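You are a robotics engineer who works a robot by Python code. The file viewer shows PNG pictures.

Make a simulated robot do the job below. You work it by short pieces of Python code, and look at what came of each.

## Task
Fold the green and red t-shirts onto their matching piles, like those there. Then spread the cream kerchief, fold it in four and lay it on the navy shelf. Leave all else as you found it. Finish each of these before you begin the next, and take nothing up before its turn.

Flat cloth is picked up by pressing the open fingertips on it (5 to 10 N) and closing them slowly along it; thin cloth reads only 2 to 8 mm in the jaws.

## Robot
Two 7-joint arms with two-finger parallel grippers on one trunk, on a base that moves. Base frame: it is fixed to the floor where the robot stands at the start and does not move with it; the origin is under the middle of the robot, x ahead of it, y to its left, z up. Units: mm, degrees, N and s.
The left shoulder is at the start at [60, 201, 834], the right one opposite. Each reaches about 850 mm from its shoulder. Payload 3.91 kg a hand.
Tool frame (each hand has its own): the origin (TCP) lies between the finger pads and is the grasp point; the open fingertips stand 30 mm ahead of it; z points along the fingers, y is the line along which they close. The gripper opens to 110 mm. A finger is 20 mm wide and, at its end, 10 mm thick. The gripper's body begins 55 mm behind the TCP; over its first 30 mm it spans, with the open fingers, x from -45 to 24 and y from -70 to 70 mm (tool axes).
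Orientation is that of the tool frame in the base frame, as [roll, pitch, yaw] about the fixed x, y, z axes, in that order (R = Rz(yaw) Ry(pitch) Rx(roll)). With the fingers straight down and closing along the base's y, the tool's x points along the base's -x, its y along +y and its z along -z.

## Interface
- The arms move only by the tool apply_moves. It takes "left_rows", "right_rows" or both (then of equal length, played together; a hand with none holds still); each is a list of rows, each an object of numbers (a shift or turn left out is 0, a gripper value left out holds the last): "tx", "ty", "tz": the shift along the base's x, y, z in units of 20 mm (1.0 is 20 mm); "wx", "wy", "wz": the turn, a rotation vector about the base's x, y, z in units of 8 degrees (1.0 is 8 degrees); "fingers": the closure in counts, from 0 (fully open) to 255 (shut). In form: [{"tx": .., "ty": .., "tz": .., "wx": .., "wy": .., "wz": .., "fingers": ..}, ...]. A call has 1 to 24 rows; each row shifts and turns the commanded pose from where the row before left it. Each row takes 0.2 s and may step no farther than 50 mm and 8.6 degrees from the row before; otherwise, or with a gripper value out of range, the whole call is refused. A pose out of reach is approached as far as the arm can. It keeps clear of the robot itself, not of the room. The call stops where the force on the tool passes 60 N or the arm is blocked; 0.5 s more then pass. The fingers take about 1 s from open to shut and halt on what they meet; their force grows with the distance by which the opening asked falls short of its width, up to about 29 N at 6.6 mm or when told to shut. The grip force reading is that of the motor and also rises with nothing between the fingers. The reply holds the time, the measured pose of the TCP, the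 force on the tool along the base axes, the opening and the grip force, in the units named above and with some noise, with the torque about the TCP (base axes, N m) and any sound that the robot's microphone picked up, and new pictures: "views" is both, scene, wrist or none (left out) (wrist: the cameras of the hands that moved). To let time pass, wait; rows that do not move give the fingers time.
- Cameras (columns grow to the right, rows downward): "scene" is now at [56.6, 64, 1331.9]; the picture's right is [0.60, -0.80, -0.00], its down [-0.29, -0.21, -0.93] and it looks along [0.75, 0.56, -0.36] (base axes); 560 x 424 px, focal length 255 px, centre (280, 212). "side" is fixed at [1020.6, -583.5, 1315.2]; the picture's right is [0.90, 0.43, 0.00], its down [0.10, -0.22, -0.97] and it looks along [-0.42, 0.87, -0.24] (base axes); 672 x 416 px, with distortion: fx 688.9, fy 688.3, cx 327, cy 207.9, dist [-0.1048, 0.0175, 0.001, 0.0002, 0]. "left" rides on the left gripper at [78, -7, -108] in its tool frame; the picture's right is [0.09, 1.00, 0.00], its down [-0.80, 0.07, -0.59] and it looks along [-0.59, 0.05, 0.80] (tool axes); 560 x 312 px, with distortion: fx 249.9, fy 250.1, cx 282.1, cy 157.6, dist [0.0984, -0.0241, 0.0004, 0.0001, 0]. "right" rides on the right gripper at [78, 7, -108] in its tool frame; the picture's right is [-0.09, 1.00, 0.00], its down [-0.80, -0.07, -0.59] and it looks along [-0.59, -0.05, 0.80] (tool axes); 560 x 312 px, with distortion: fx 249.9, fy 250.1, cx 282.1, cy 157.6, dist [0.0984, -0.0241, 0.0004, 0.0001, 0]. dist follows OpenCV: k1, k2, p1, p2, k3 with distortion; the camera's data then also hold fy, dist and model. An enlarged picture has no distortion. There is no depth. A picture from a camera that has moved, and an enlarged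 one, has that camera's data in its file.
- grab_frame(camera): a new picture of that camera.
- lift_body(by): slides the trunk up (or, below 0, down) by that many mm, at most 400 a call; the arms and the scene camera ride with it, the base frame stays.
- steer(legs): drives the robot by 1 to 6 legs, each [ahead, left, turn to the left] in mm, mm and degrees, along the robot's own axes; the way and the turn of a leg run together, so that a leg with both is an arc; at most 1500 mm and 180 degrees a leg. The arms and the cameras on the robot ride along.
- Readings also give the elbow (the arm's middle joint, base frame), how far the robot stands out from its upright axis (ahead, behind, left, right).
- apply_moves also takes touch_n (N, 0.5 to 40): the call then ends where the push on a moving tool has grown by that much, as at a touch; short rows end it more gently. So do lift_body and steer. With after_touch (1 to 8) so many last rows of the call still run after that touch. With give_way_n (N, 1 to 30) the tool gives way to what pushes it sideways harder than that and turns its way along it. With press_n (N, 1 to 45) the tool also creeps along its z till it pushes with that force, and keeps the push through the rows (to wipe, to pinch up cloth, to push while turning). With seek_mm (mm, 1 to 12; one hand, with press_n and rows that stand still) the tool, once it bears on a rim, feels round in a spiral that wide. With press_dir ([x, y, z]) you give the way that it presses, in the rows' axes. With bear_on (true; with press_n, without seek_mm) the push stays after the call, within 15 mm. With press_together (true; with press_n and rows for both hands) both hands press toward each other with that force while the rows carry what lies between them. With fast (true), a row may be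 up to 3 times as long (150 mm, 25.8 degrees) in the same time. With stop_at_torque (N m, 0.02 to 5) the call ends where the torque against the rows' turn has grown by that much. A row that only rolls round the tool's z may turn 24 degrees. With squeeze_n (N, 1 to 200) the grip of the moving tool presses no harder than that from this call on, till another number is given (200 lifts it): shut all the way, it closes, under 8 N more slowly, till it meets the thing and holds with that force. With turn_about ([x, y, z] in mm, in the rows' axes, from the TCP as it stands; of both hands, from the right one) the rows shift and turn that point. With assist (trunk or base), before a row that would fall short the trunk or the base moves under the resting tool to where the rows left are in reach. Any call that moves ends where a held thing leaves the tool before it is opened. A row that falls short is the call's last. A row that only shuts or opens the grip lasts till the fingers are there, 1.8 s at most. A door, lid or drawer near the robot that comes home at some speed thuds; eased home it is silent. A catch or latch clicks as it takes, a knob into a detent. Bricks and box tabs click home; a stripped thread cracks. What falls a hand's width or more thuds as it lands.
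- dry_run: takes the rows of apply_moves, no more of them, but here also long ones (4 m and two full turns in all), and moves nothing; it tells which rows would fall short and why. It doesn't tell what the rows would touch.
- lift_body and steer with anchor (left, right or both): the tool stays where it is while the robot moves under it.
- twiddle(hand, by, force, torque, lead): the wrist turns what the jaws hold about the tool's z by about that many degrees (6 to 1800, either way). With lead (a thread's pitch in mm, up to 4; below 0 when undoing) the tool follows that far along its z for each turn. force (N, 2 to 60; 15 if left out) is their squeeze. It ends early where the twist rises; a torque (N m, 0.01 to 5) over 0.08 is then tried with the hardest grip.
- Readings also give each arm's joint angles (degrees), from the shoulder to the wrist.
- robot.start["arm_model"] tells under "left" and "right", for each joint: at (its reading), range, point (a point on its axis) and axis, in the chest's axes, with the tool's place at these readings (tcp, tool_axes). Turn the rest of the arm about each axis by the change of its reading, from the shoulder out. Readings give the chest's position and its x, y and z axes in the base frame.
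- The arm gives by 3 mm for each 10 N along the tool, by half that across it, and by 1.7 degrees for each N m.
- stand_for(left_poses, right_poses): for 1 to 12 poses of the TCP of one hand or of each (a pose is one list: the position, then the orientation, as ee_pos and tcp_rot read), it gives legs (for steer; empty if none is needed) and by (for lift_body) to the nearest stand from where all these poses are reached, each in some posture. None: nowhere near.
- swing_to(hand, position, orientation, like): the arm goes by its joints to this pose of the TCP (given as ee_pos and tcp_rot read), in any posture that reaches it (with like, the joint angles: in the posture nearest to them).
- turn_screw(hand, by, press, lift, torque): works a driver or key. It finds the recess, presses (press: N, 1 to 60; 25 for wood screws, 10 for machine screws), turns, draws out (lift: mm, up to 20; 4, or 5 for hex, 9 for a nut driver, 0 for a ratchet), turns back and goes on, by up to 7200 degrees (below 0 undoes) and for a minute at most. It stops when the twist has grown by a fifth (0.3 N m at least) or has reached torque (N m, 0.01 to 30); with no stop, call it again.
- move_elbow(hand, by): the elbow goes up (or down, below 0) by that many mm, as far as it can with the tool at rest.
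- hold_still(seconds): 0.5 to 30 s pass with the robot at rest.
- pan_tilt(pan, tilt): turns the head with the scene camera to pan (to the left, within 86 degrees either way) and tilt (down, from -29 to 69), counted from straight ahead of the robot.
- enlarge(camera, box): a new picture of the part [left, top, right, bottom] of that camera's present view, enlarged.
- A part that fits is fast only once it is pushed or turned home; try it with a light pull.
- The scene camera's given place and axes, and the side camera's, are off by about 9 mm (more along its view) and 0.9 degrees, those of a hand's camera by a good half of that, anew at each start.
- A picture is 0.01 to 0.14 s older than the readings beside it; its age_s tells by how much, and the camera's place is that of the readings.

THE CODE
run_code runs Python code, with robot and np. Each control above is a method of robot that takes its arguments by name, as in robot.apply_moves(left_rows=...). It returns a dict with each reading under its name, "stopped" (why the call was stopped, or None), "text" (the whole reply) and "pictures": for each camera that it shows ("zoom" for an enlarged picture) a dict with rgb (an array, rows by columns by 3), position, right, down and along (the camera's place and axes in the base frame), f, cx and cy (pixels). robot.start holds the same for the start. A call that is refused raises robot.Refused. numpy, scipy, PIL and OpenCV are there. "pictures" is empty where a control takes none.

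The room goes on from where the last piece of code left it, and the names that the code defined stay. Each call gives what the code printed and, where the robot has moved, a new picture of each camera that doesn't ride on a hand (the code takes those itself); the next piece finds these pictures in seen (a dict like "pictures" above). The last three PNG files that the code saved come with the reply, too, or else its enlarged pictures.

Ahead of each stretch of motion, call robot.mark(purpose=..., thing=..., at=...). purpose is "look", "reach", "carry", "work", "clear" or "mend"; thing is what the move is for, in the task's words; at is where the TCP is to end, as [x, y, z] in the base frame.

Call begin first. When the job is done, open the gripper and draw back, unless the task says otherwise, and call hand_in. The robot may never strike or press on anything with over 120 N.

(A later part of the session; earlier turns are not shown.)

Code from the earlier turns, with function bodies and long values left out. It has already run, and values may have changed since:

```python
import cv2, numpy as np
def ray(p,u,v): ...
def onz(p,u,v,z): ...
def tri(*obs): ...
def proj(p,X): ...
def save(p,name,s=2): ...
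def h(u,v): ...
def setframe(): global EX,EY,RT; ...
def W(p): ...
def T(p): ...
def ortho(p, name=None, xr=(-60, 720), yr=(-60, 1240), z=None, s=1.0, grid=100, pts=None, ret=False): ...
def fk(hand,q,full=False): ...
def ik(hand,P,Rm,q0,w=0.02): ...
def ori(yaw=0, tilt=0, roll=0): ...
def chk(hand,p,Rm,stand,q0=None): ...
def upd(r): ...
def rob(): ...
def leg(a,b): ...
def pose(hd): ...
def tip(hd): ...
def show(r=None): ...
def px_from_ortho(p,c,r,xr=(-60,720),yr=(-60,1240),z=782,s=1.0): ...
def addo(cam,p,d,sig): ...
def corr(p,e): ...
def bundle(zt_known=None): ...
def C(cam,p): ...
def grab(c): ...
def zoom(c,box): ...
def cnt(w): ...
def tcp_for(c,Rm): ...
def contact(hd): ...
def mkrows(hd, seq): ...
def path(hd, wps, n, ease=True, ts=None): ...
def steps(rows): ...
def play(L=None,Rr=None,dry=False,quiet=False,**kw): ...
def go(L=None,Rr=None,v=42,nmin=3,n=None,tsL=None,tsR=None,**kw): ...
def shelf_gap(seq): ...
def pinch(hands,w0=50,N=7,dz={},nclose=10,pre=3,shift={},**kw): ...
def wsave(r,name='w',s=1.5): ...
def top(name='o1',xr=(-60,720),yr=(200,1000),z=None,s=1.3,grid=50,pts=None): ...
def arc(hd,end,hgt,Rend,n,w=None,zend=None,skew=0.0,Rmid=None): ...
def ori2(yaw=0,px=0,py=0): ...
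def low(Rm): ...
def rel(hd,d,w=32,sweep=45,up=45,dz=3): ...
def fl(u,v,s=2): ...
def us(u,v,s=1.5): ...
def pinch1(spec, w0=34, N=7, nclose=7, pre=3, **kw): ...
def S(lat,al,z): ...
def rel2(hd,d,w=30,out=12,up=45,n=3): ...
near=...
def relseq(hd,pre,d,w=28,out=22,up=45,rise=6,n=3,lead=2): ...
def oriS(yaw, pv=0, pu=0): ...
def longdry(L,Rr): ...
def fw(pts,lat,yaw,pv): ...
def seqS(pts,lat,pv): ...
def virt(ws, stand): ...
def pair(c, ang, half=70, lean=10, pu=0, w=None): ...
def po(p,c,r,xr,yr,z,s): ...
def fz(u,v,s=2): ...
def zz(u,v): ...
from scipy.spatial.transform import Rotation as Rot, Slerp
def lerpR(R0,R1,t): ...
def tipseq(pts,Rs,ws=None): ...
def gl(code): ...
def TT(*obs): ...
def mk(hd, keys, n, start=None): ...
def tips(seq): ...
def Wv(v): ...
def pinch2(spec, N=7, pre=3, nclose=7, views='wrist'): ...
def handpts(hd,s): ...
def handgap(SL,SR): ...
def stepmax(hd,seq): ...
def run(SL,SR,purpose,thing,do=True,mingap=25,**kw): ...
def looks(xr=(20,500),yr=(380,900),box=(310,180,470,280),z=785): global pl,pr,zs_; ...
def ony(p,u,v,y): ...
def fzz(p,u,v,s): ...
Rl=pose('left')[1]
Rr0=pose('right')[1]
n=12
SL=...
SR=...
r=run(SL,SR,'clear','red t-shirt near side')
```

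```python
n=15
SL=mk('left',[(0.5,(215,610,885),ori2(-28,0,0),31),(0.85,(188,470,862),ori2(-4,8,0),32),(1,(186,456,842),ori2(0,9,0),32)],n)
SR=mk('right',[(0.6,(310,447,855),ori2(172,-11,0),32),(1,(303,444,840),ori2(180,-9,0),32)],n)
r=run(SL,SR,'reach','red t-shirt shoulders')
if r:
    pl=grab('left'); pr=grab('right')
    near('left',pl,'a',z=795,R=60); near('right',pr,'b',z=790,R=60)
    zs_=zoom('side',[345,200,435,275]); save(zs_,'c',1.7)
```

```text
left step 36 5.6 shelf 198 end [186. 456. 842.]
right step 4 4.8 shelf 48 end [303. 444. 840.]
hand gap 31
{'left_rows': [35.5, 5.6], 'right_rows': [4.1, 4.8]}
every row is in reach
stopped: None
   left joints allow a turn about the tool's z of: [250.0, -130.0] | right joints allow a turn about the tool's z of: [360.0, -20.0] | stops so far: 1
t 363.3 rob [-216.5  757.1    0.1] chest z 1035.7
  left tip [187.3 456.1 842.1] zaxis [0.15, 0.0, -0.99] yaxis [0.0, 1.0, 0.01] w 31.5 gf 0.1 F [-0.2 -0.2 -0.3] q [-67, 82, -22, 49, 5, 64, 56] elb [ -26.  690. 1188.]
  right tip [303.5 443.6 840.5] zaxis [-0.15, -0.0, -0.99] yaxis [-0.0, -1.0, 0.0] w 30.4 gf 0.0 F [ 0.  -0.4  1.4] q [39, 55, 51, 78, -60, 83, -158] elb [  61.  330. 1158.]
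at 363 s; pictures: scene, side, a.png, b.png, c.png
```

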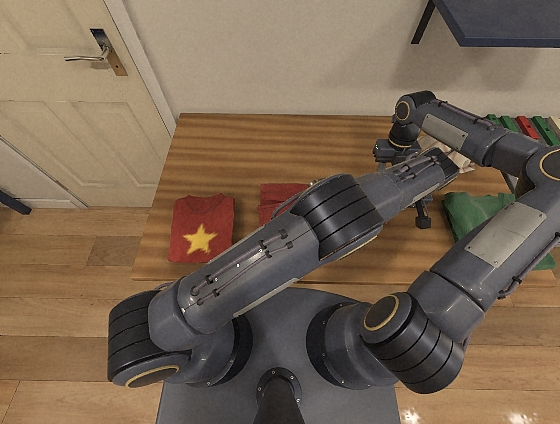

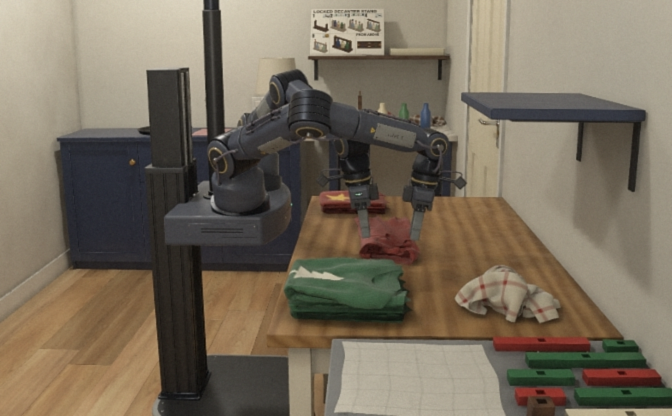

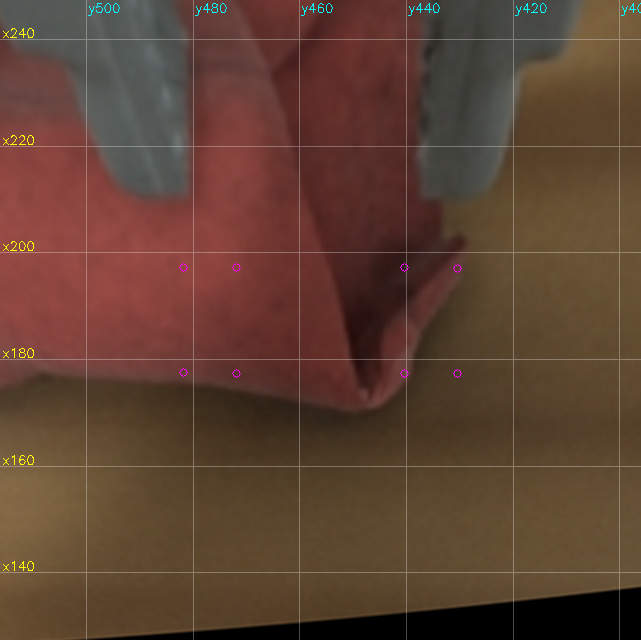

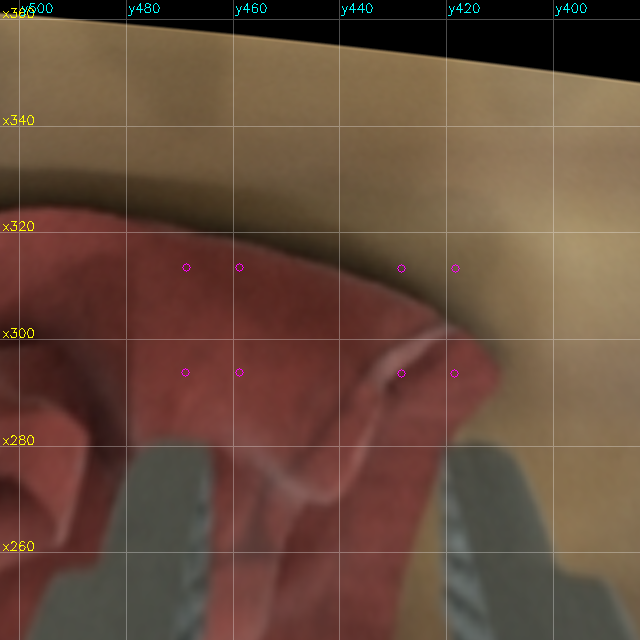

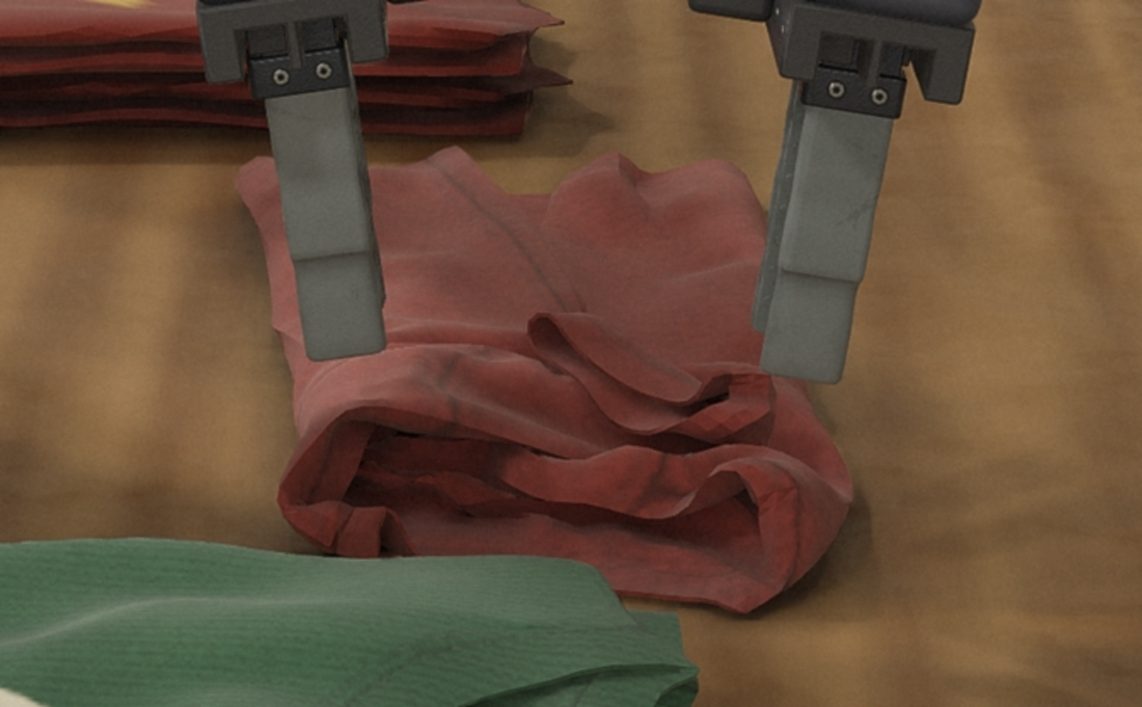

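```python
n=5
SL=mk('left',[(1,(187,458,792),ori2(0,9,0),None)],n)
SR=mk('right',[(0.5,(301,438,816),ori2(180,-9,0),36),(1,(300,436.5,792),ori2(180,-9,0),36)],n)
r=run(SL,SR,'reach','red t-shirt shoulders')
if r:
    r=pinch2({'left':(0,13),'right':(0,15)},N=7,pre=4,nclose=8)
    looks(box=(320,180,460,280),xr=(80,420),z=795)
```

```text
left step 15 0.1 shelf 210 end [187. 458. 792.]
right step 13 0.1 shelf 69 end [300. 436. 792.]
hand gap 30
{'left_rows': [14.8, 0.1], 'right_rows': [13.0, 0.1]}
every row is in reach
stopped: None
   left joints allow a turn about the tool's z of: [250.0, -130.0] | right joints allow a turn about the tool's z of: [360.0, -10.0] | stops so far: 1
t 365.5 rob [-216.5  757.1    0.1] chest z 1034.7
  left tip [186.4 457.9 791.7] zaxis [0.16, -0.0, -0.99] yaxis [0.0, 1.0, -0.0] w 31.5 gf 0.1 F [-0.1 -0.2  0.2] q [-66, 85, -22, 51, 5, 58, 57] elb [ -22.  681. 1166.]
  right tip [299.7 436.7 791.5] zaxis [-0.16, 0.01, -0.99] yaxis [-0.0, -1.0, -0.01] w 35.4 gf 0.1 F [ 0.2 -0.5  1.5] q [41, 59, 49, 78, -64, 78, -158] elb [  65.  321. 1131.]
stopped: None
   left joints allow a turn about the tool's z of: [250.0, -130.0] | right joints allow a turn about the tool's z of: [360.0, -20.0] | stops so far: 1
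t 368.5 rob [-216.5  757.1    0.1] chest z 1034.7
  left tip [186.3 469.6 786.2] zaxis [0.16, -0.0, -0.99] yaxis [-0.0, 1.0, -0.0] w 3.6 gf 11.0 F [ 0.3 -2.3  5.6] q [-66, 84, -22, 55, 5, 55, 57] elb [ -23.  685. 1173.]
  right tip [299.5 451.3 784.5] zaxis [-0.16, 0.0, -0.99] yaxis [0.0, -1.0, -0.01] w 3.4 gf 29.3 F [-1.5 -1.6  6.6] q [40, 60, 49, 79, -64, 78, -156] elb [  72.  327. 1128.]
at 368 s; pictures: scene, side, b.png, a.png, c.png
```

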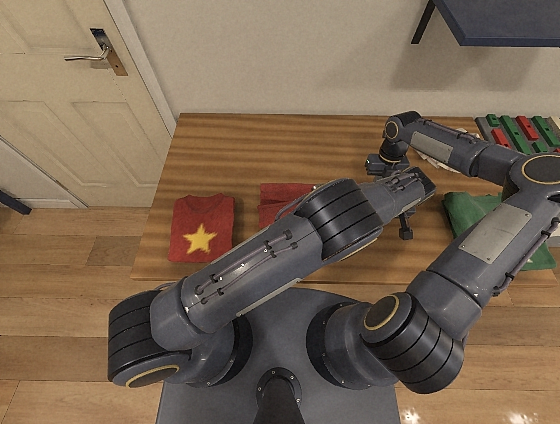

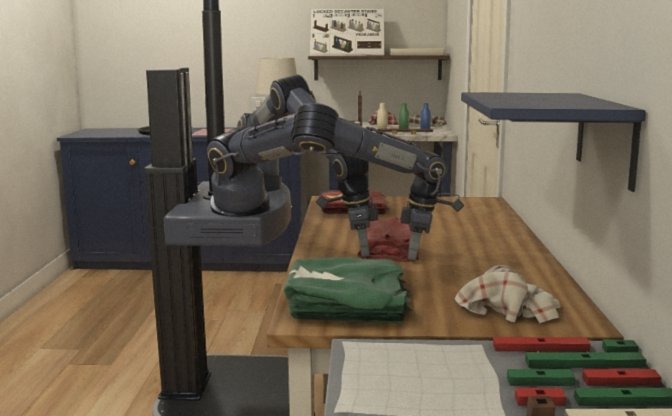

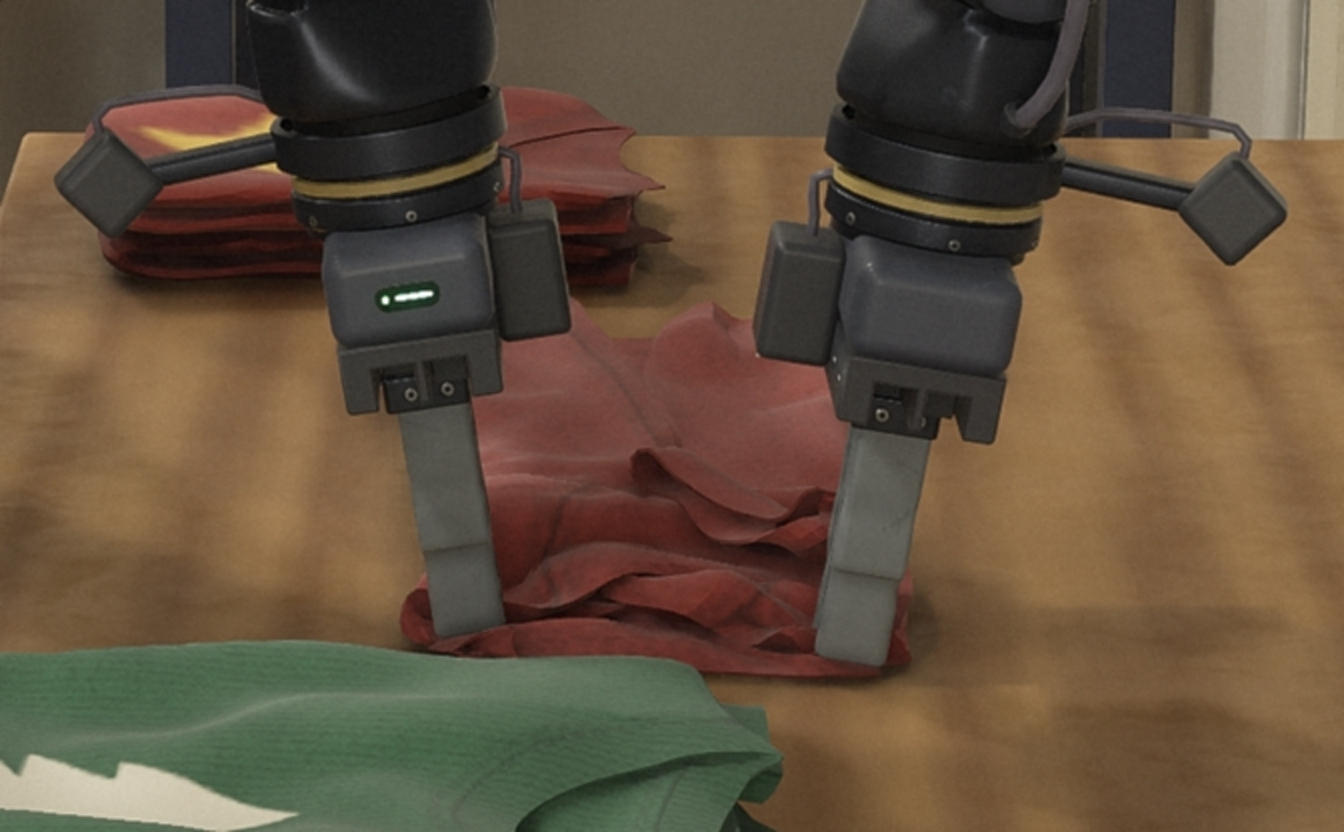

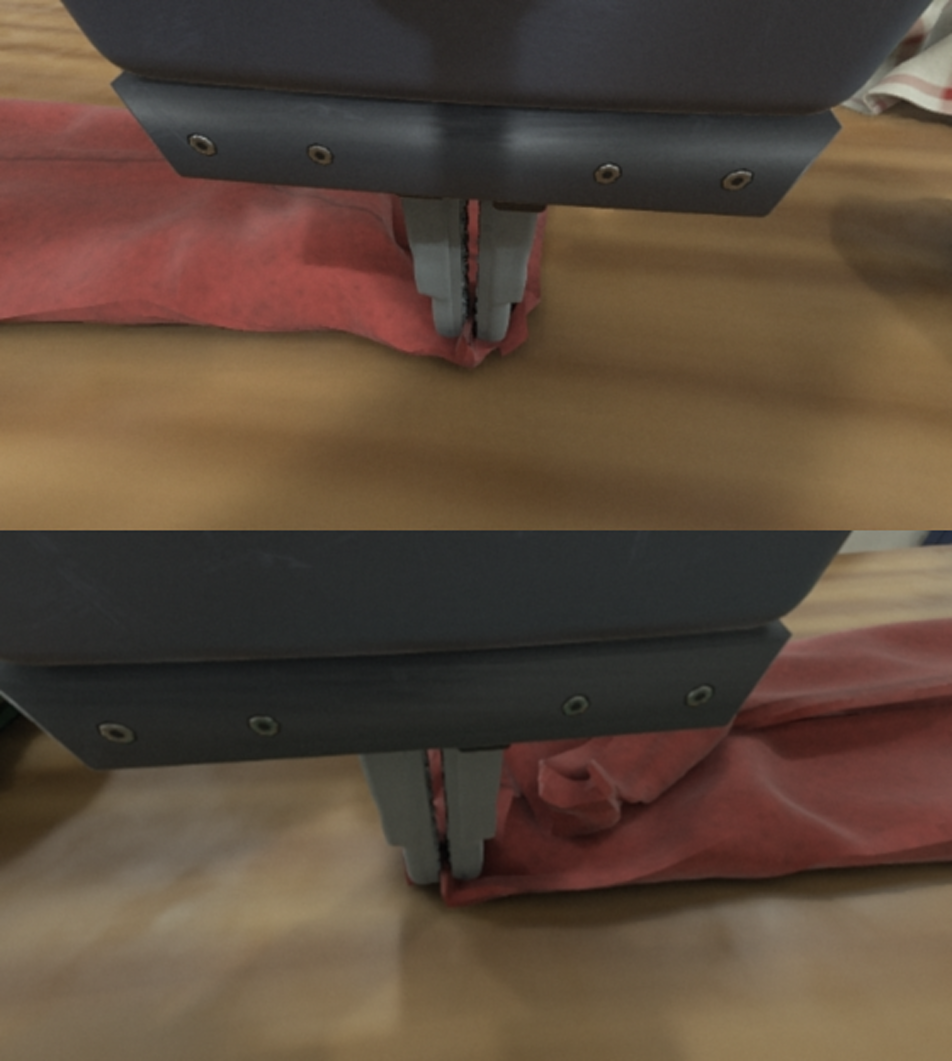

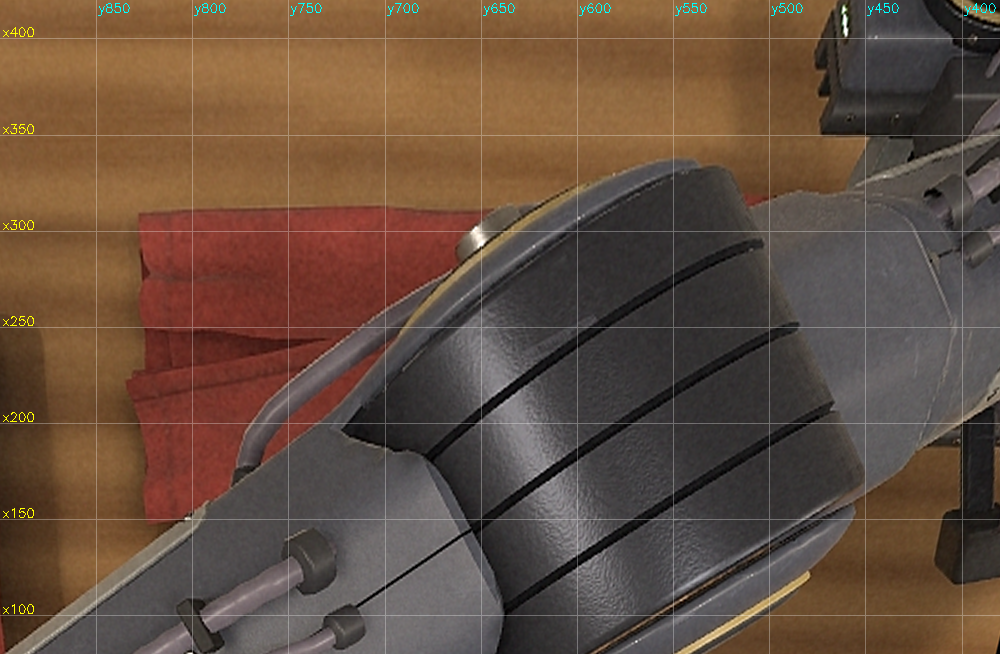

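```python
n=20
SL=mk('left',[(0.17,(185,485,846),ori2(0,9,-3),None),(0.36,(182,550,912),ori2(0,9,-9),None),(0.54,(180,630,930),ori2(0,9,-15),None),(0.79,(178,735,893),ori2(0,10,-25),None),(1,(176,792,824),ori2(0,10,-32),None)],n)
SR=mk('right',[(0.17,(299,469,852),ori2(180,-9,-3),None),(0.36,(298,542,926),ori2(180,-8,-9),None),(0.54,(296,630,945),ori2(180,-8,-15),None),(0.79,(294,741,901),ori2(180,-7,-24),None),(1,(292,800,824),ori2(180,-6,-30),None)],n)
r=run(SL,SR,'work','red t-shirt half fold')
if r: looks(box=(320,170,460,270),xr=(80,420),yr=(500,950),z=800)
```

```text
left step 29 2.0 shelf 224 end [176. 792. 824.]
right step 31 1.8 shelf 80 end [292. 800. 824.]
hand gap 13
{'left_rows': [28.9, 2.0], 'right_rows': [31.1, 1.8]}
every row is in reach
stopped: None
   left joints allow a turn about the tool's z of: [240.0, -240.0] | right joints allow a turn about the tool's z of: [310.0, -50.0] | stops so far: 1
t 373.7 rob [-216.5  757.1    0.1] chest z 1034.6
  left tip [176.5 793.7 821.6] zaxis [0.14, -0.53, -0.84] yaxis [0.09, 0.85, -0.52] w 3.4 gf 9.9 F [ 0.4 -0.7 -0.5] q [5, 39, 15, 125, 14, 8, -13] elb [  52. 1072. 1276.]
  right tip [292.8 800.7 822.1] zaxis [-0.09, -0.5, -0.86] yaxis [0.05, -0.86, 0.5] w 3.1 gf 28.6 F [ 0.3 -2.1  0.3] q [-22, 83, 34, 50, -65, 102, -123] elb [ 156.  663. 1116.]
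at 374 s; pictures: scene, side, b.png, a.png, c.png
```

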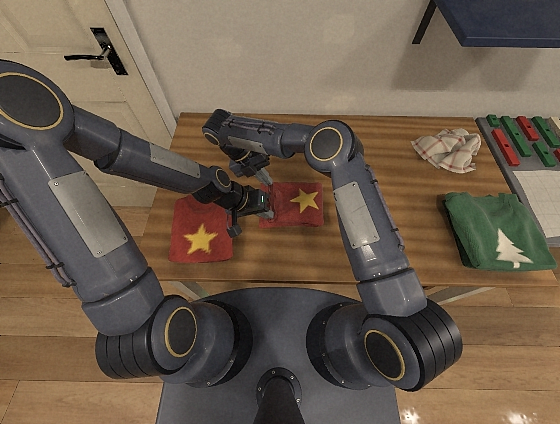

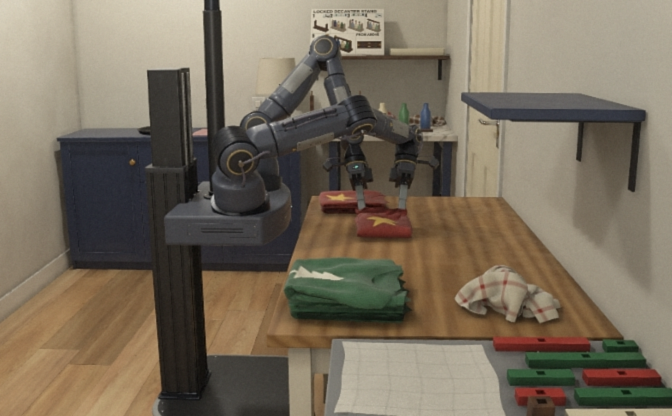

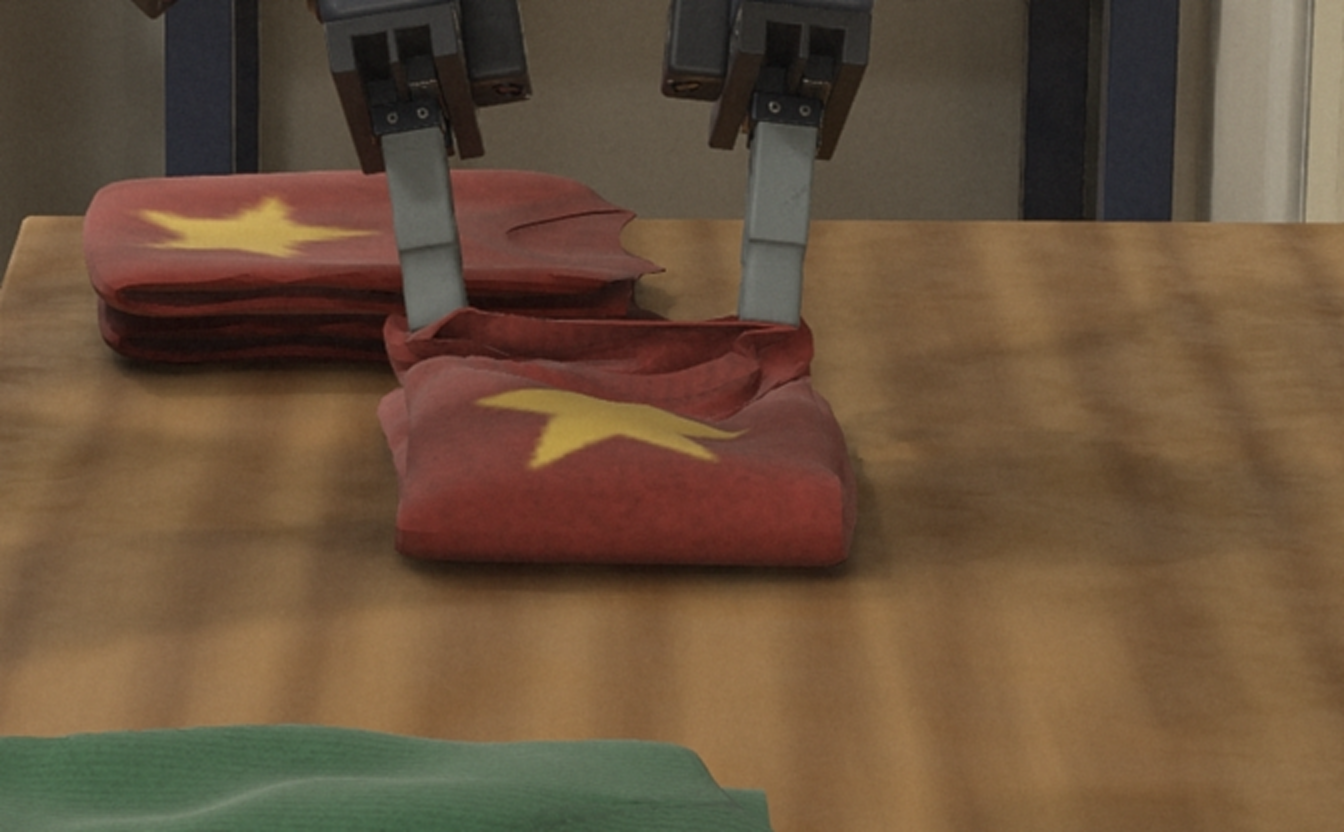

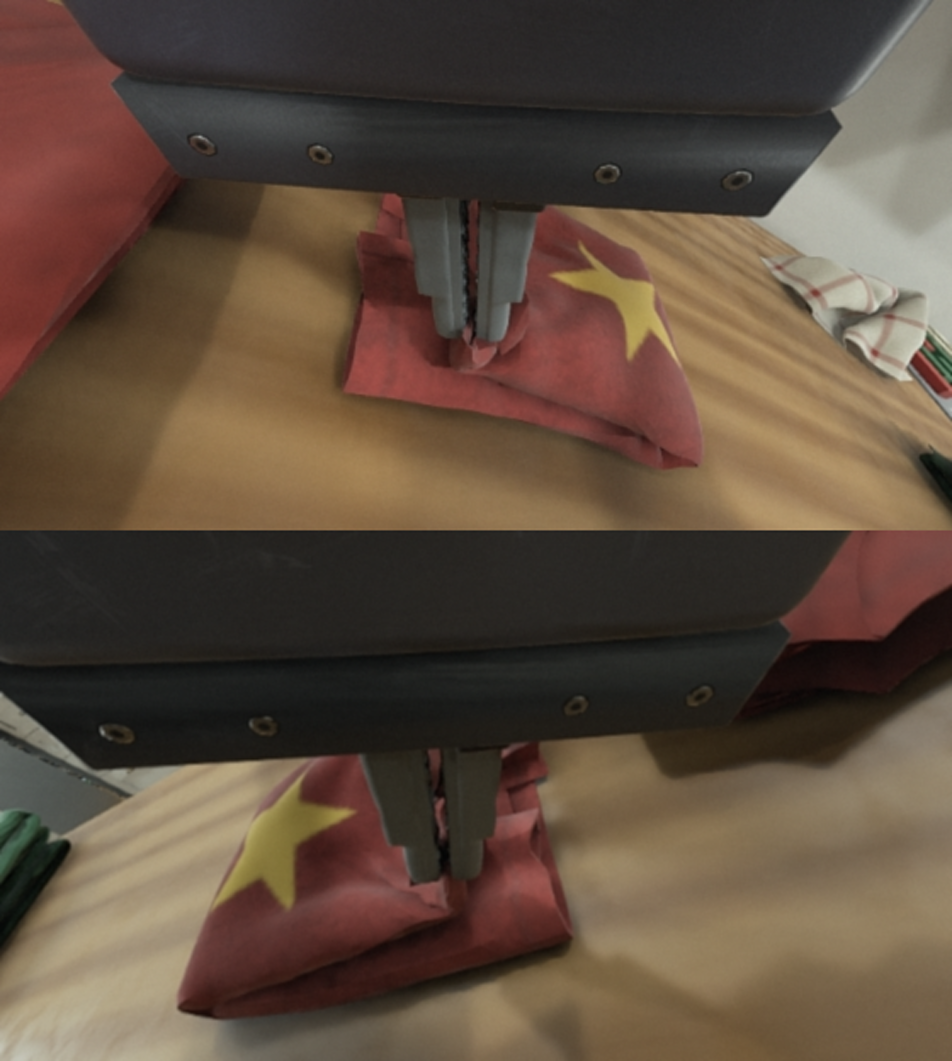

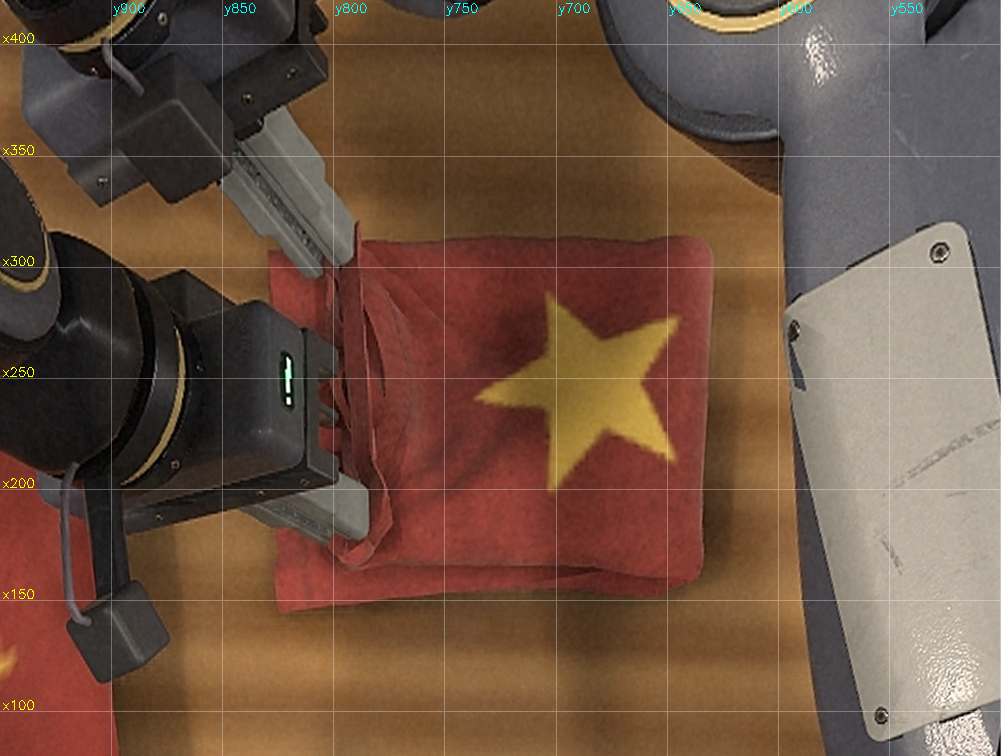

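```python
tl=tip('left'); Rl=pose('left')[1]; tr=tip('right'); Rr0=pose('right')[1]
n=13
SL=mk('left',[(2/n,(173,800,816),ori2(0,10,-36),3.4),(3/n,(173,801,816),ori2(0,10,-36),12),(5/n,(173,804,816),ori2(0,10,-36),17),(9/n,(172,842,826),ori2(0,10,-32),18),(1,(168,835,880),ori2(0,10,-20),26)],n)
SR=mk('right',[(2/n,(291,805,816),ori2(180,-7,-32),3.1),(3/n,(291,806,816),ori2(180,-7,-32),12),(5/n,(291,809,816),ori2(180,-7,-32),17),(9/n,(292,846,826),ori2(180,-7,-24),18),(1,(298,835,880),ori2(180,-7,-12),26)],n)
for S_ in (SL,SR):
    for i in range(2): S_[i]=(S_[i][0],S_[i][1],None)
r=run(SL,SR,'clear','red t-shirt half fold')
if r: looks(box=(320,170,460,270),xr=(80,420),yr=(500,950),z=800)
```

```text
left step 19 3.0 shelf 495 end [168. 835. 880.]
right step 20 3.0 shelf 428 end [298. 835. 880.]
hand gap 13
{'left_rows': [19.4, 3.0], 'right_rows': [19.7, 3.0]}
every row is in reach
stopped: None
   left joints allow a turn about the tool's z of: [240.0, -220.0] | right joints allow a turn about the tool's z of: [330.0, -50.0] | stops so far: 1
t 381.6 rob [-216.5  757.1    0.1] chest z 1035.3
  left tip [167.5 834.4 880.5] zaxis [0.16, -0.34, -0.92] yaxis [0.06, 0.94, -0.34] w 24.2 gf 0.1 F [-0.2 -0.3 -0.4] q [-18, 23, -6, 126, 2, 22, 8] elb [ -32. 1029. 1342.]
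  right tip [298.  835.  879.7] zaxis [-0.12, -0.21, -0.97] yaxis [0.02, -0.98, 0.21] w 26.3 gf 0.1 F [ 0.8 -1.   0.7] q [-17, 75, 43, 52, -59, 96, -123] elb [ 156.  623. 1149.]
at 382 s; pictures: scene, side, b.png, a.png, c.png
```

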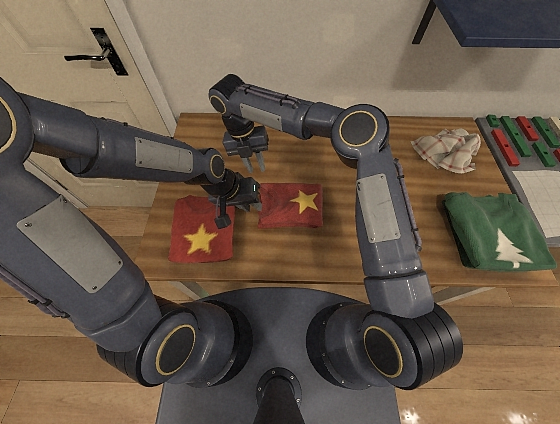

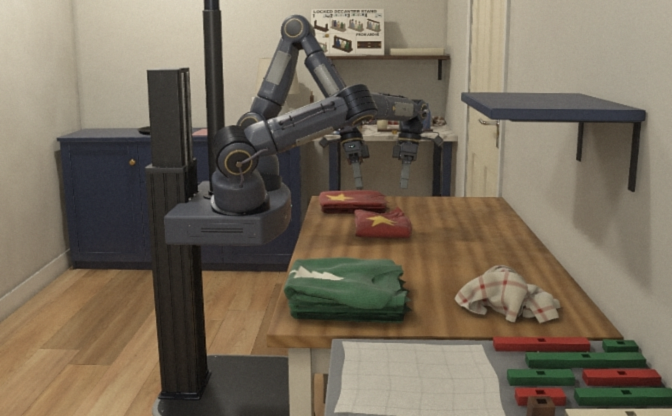

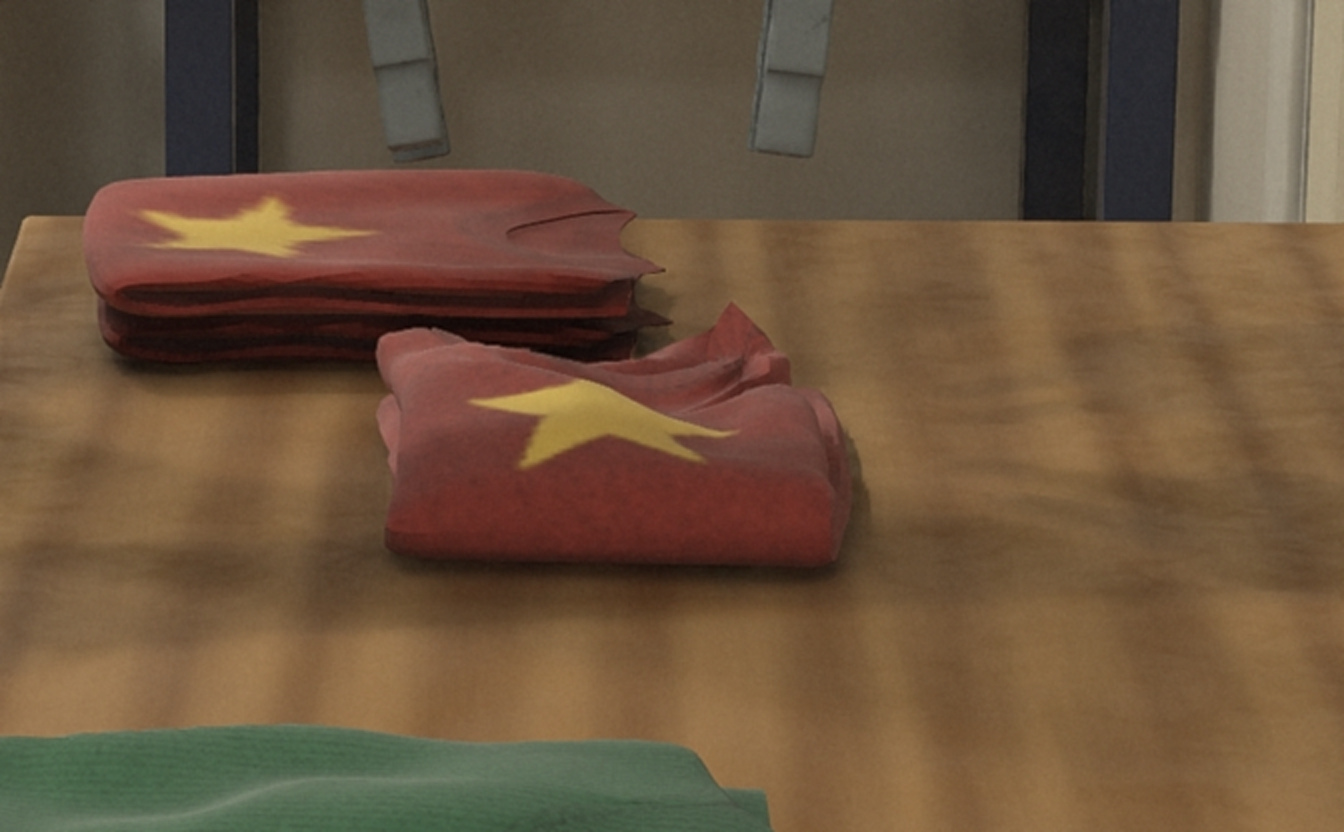

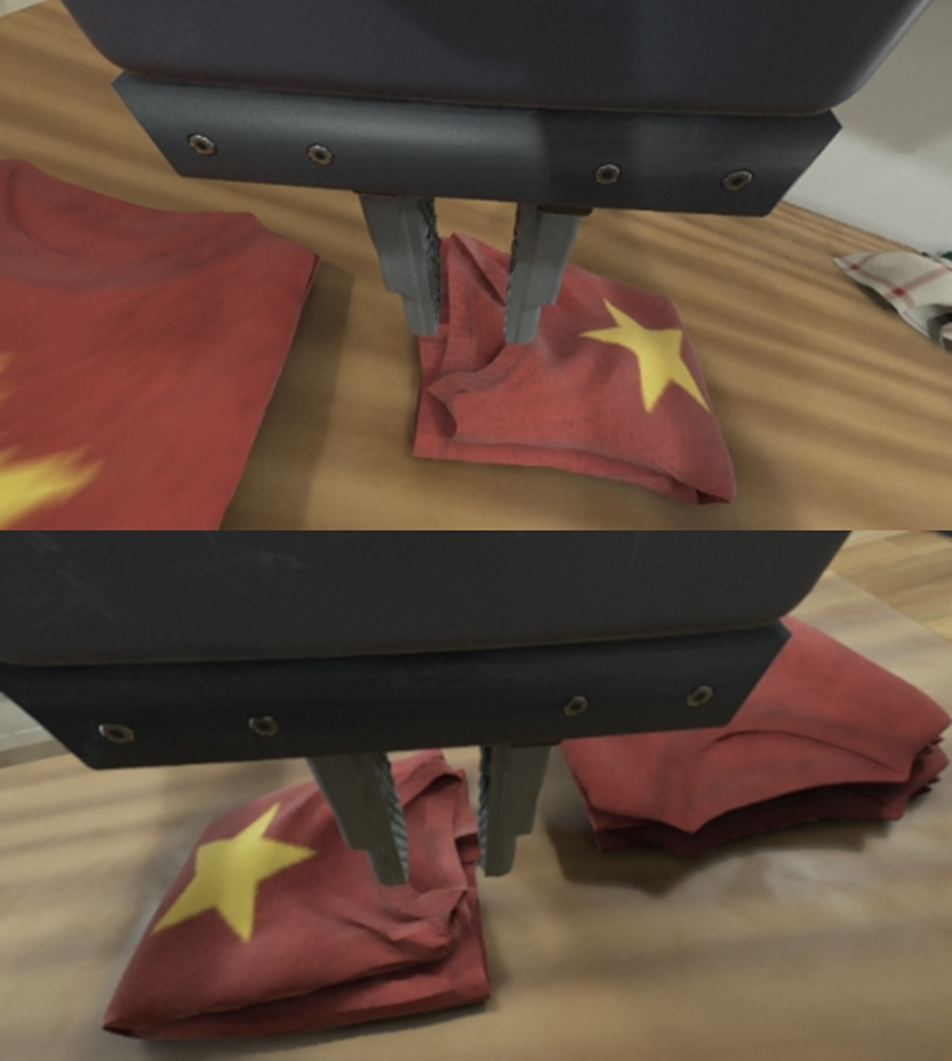

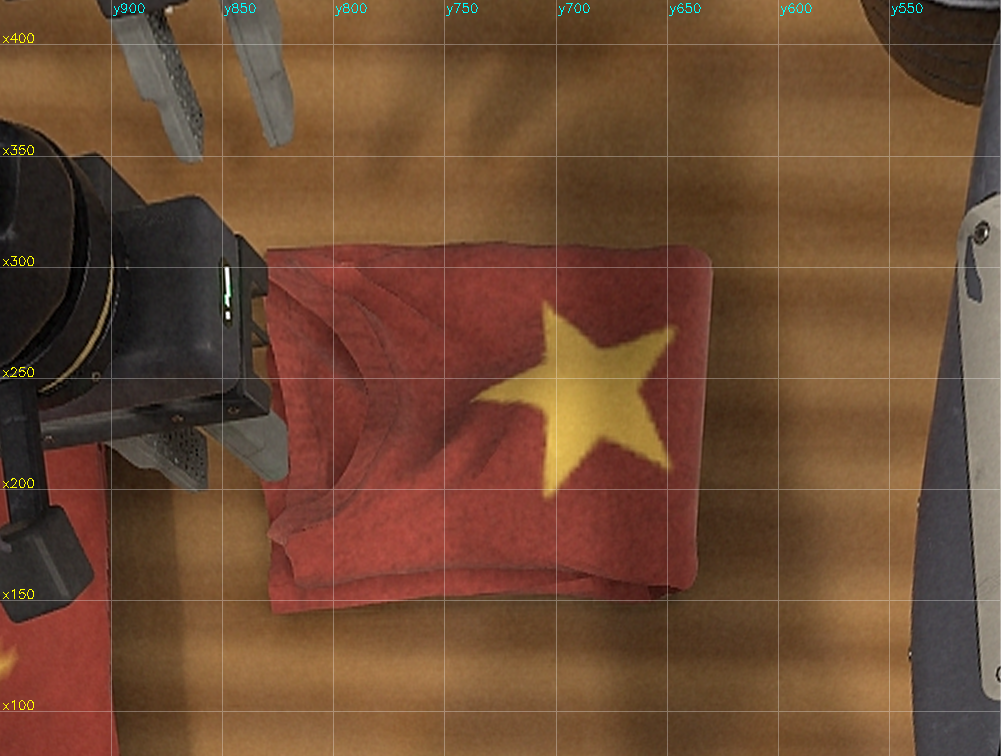

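```python
n=12
SL=mk('left',[(0.55,(172,700,885),ori2(0,9,-6),34),(1,(173,646,838),ori2(0,9,0),36)],n)
SR=mk('right',[(0.55,(296,695,885),ori2(180,-9,-4),34),(1,(293,640,838),ori2(180,-9,0),36)],n)
r=run(SL,SR,'reach','red t-shirt folded')
if r:
    pl=grab('left'); pr=grab('right')
    near('left',pl,'a',z=795,R=60); near('right',pr,'b',z=795,R=60)
    top('c',xr=(0,340),yr=(600,1120),z=815,s=2,grid=20)
```

```text
left step 29 2.1 shelf 317 end [173. 646. 838.]
right step 29 1.3 shelf 217 end [293. 640. 838.]
hand gap 32
{'left_rows': [28.5, 2.1], 'right_rows': [29.2, 1.3]}
every row is in reach
stopped: None
   left joints allow a turn about the tool's z of: [260.0, -170.0] | right joints allow a turn about the tool's z of: [350.0, -40.0] | stops so far: 1
t 385.1 rob [-216.5  757.1    0.1] chest z 1035.2
  left tip [173.2 646.2 838.1] zaxis [0.16, 0.0, -0.99] yaxis [0.0, 1.0, 0.0] w 36.1 gf 0.0 F [ 0.  -0.2 -0.3] q [-62, 56, -20, 97, -5, 37, 51] elb [ -24.  794. 1297.]
  right tip [292.3 640.7 838.5] zaxis [-0.15, 0.0, -0.99] yaxis [-0.0, -1.0, -0.0] w 35.1 gf 0.0 F [ 0.1 -0.7  1. ] q [18, 61, 48, 82, -58, 80, -134] elb [ 126.  419. 1161.]
at 385 s; pictures: scene, side, a.png, b.png, c.png
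```

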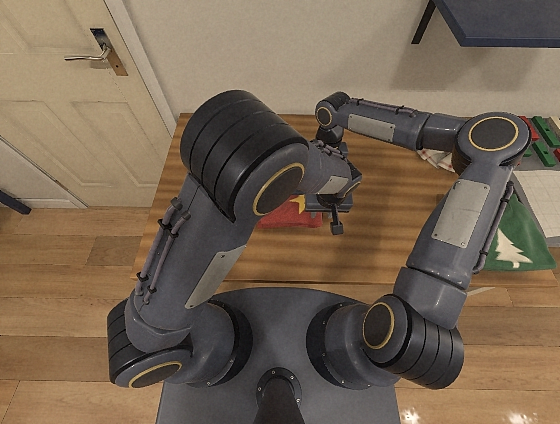

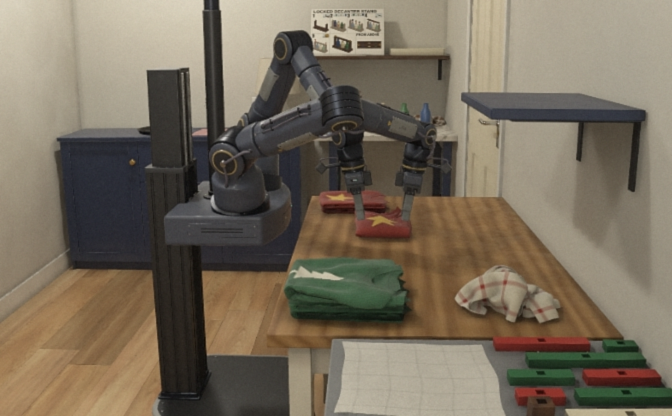

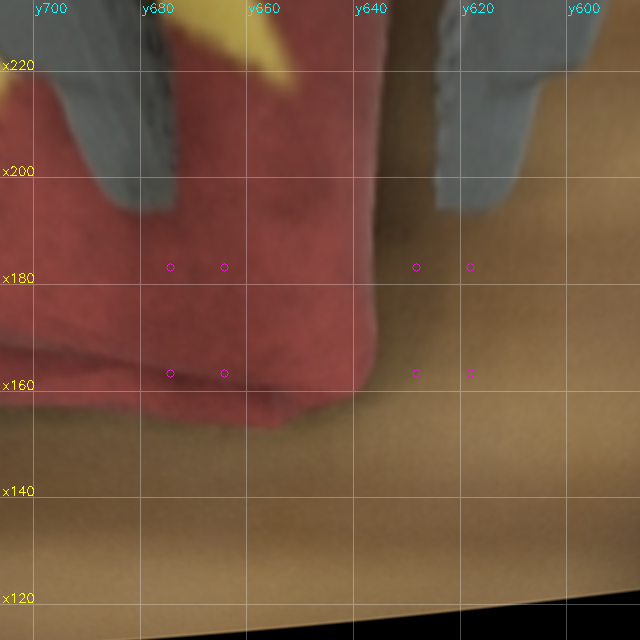

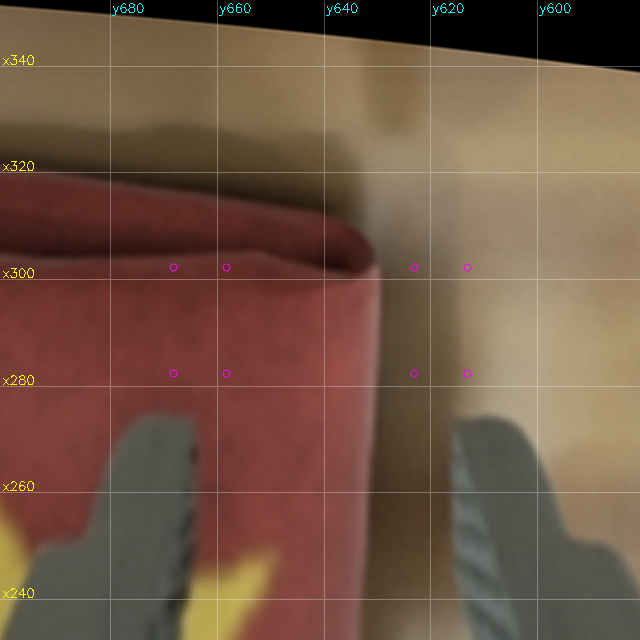

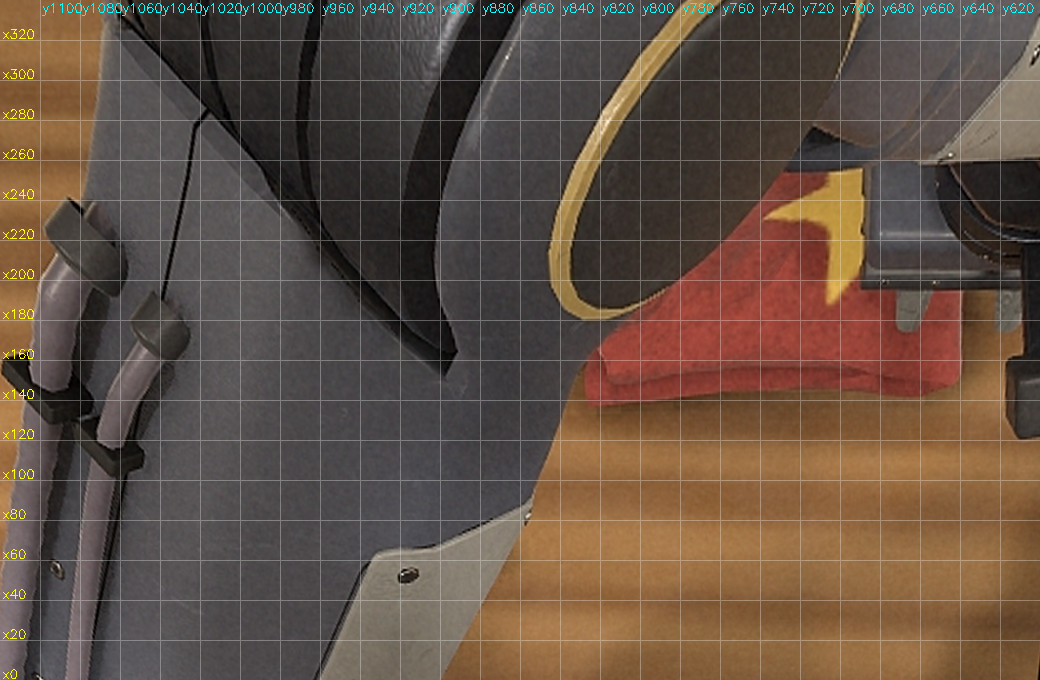

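```python
def Rz(a): return Rot.from_euler('z',a,degrees=True).as_matrix()
def two(c,ang,pu,w=None,half=59.5,lean=9,sk=3,puL=None):
    Z=Rz(ang); u=Z@[0,1,0]; v=Z@[1,0,0]; c=np.array(c,float)
    return (c-half*v+sk*u,Z@ori2(0,lean,pu if puL is None else puL),w),(c+half*v-sk*u,Z@ori2(180,-lean,pu),w)
def mk2(keys,n,starts=(None,None)):
    L=[(k[0],)+k[1][0] for k in keys]; R=[(k[0],)+k[1][1] for k in keys]
    return mk('left',L,n,starts[0]),mk('right',R,n,starts[1])
way=[two((232,657,790),0,0),two((232,680,860),0,10),two((236,760,950),0,20),two((245,830,1008),-15,22),two((262,920,1012),-55,22),two((272,988,1010),-88.5,22),two((235,990,985),-88.5,22),two((175,988,945),-88.5,18),two((110,985,885),-88.5,12),two((66,984,845),-88.5,6),two((40,984,860),-88.5,2)]
SLt=[(tcp_for(a[0],a[1]),a[1],None) for a,b in way]; SRt=[(tcp_for(b[0],b[1]),b[1],None) for a,b in way]
t=play(SLt,SRt,dry=True,quiet=True); print(handgap(SLt,SRt))
```

```text
{'left_rows': [134.4, 40.0], 'right_rows': [116.2, 40.0]}
every row is in reach
[31, 29, 25, 24, 24, 24, 24, 26, 28, 30, 31]
at 385 s; pictures: scene, side
```

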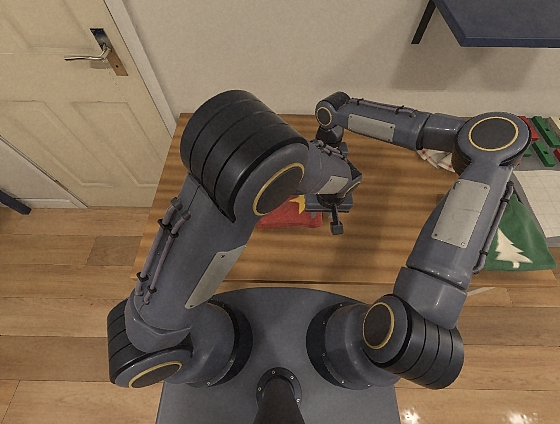

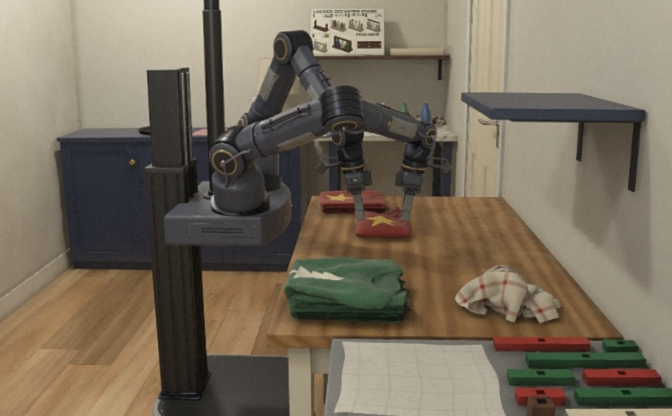

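```python
for a,b in ((45,25),(40,20),(35,15),(30,10)):
    way=[two((232,657,790),0,0),two((232,680,860),0,a*.5),two((236,760,950),0,a),two((245,830,1008),-15,a),two((262,920,1012),-55,a),two((272,988,1010),-88.5,a),two((235,990,985),-88.5,a),two((175,988,945),-88.5,a*.7+b*.3),two((110,985,885),-88.5,a*.3+b*.7),two((66,984,845),-88.5,b),two((40,984,860),-88.5,b-6)]
    SLt=[(tcp_for(p[0],p[1]),p[1],None) for p,q in way]; SRt=[(tcp_for(q[0],q[1]),q[1],None) for p,q in way]
    print(a,b); t=play(SLt,SRt,dry=True,quiet=True)
n=5
SL=mk('left',[(1,(173,644,794),ori2(0,9,0),None)],n)
SR=mk('right',[(1,(291.5,638,794),ori2(180,-9,0),None)],n)
r=run(SL,SR,'reach','red t-shirt folded')
if r:
    r=pinch2({'left':(0,14),'right':(0,14)},N=7,pre=4,nclose=8)
    looks(box=(320,170,460,270),xr=(80,420),yr=(500,950),z=800)
```

```text
45 25
{'left_rows': [136.1, 40.0], 'right_rows': [109.2, 40.0]}
every row is in reach
40 20
{'left_rows': [135.8, 40.0], 'right_rows': [110.7, 40.0]}
every row is in reach
35 15
{'left_rows': [135.4, 40.0], 'right_rows': [112.1, 40.0]}
every row is in reach
30 10
{'left_rows': [135.1, 40.0], 'right_rows': [113.5, 40.0]}
every row is in reach
left step 13 0.1 shelf 319 end [173. 644. 794.]
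right step 13 0.0 shelf 219 end [292. 638. 794.]
hand gap 31
{'left_rows': [13.1, 0.1], 'right_rows': [13.2, 0.0]}
every row is in reach
stopped: None
   left joints allow a turn about the tool's z of: [270.0, -170.0] | right joints allow a turn about the tool's z of: [350.0, -40.0] | stops so far: 1
t 386.5 rob [-216.5  757.1    0.1] chest z 1035.3
  left tip [173.2 643.4 794.1] zaxis [0.15, 0.0, -0.99] yaxis [0.0, 1.0, 0.0] w 36.1 gf 0.0 F [-0.  -0.1  0.3] q [-60, 62, -20, 97, -5, 32, 52] elb [  -7.  774. 1273.]
  right tip [291.8 637.5 794.2] zaxis [-0.15, 0.0, -0.99] yaxis [-0.0, -1.0, -0.0] w 35.1 gf 0.1 F [ 0.6 -0.5  1.9] q [19, 64, 45, 83, -61, 75, -133] elb [ 134.  419. 1140.]
stopped: None
   left joints allow a turn about the tool's z of: [270.0, -170.0] | right joints allow a turn about the tool's z of: [350.0, -40.0] | stops so far: 1
t 389.6 rob [-216.5  757.     0.1] chest z 1035.3
  left tip [173.7 655.7 787.8] zaxis [0.16, -0.0, -0.99] yaxis [0.0, 1.0, -0.0] w 7.5 gf 14.9 F [ 0.4 -2.4  6.6] q [-59, 62, -20, 99, -5, 30, 51] elb [  -4.  777. 1273.]
  right tip [291.2 650.6 787.7] zaxis [-0.16, 0.0, -0.99] yaxis [-0.0, -1.0, -0.0] w 6.5 gf 11.6 F [-0.5 -2.5  7.4] q [17, 66, 44, 82, -61, 75, -132] elb [ 140.  429. 1135.]
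at 390 s; pictures: scene, side, b.png, a.png, c.png
```

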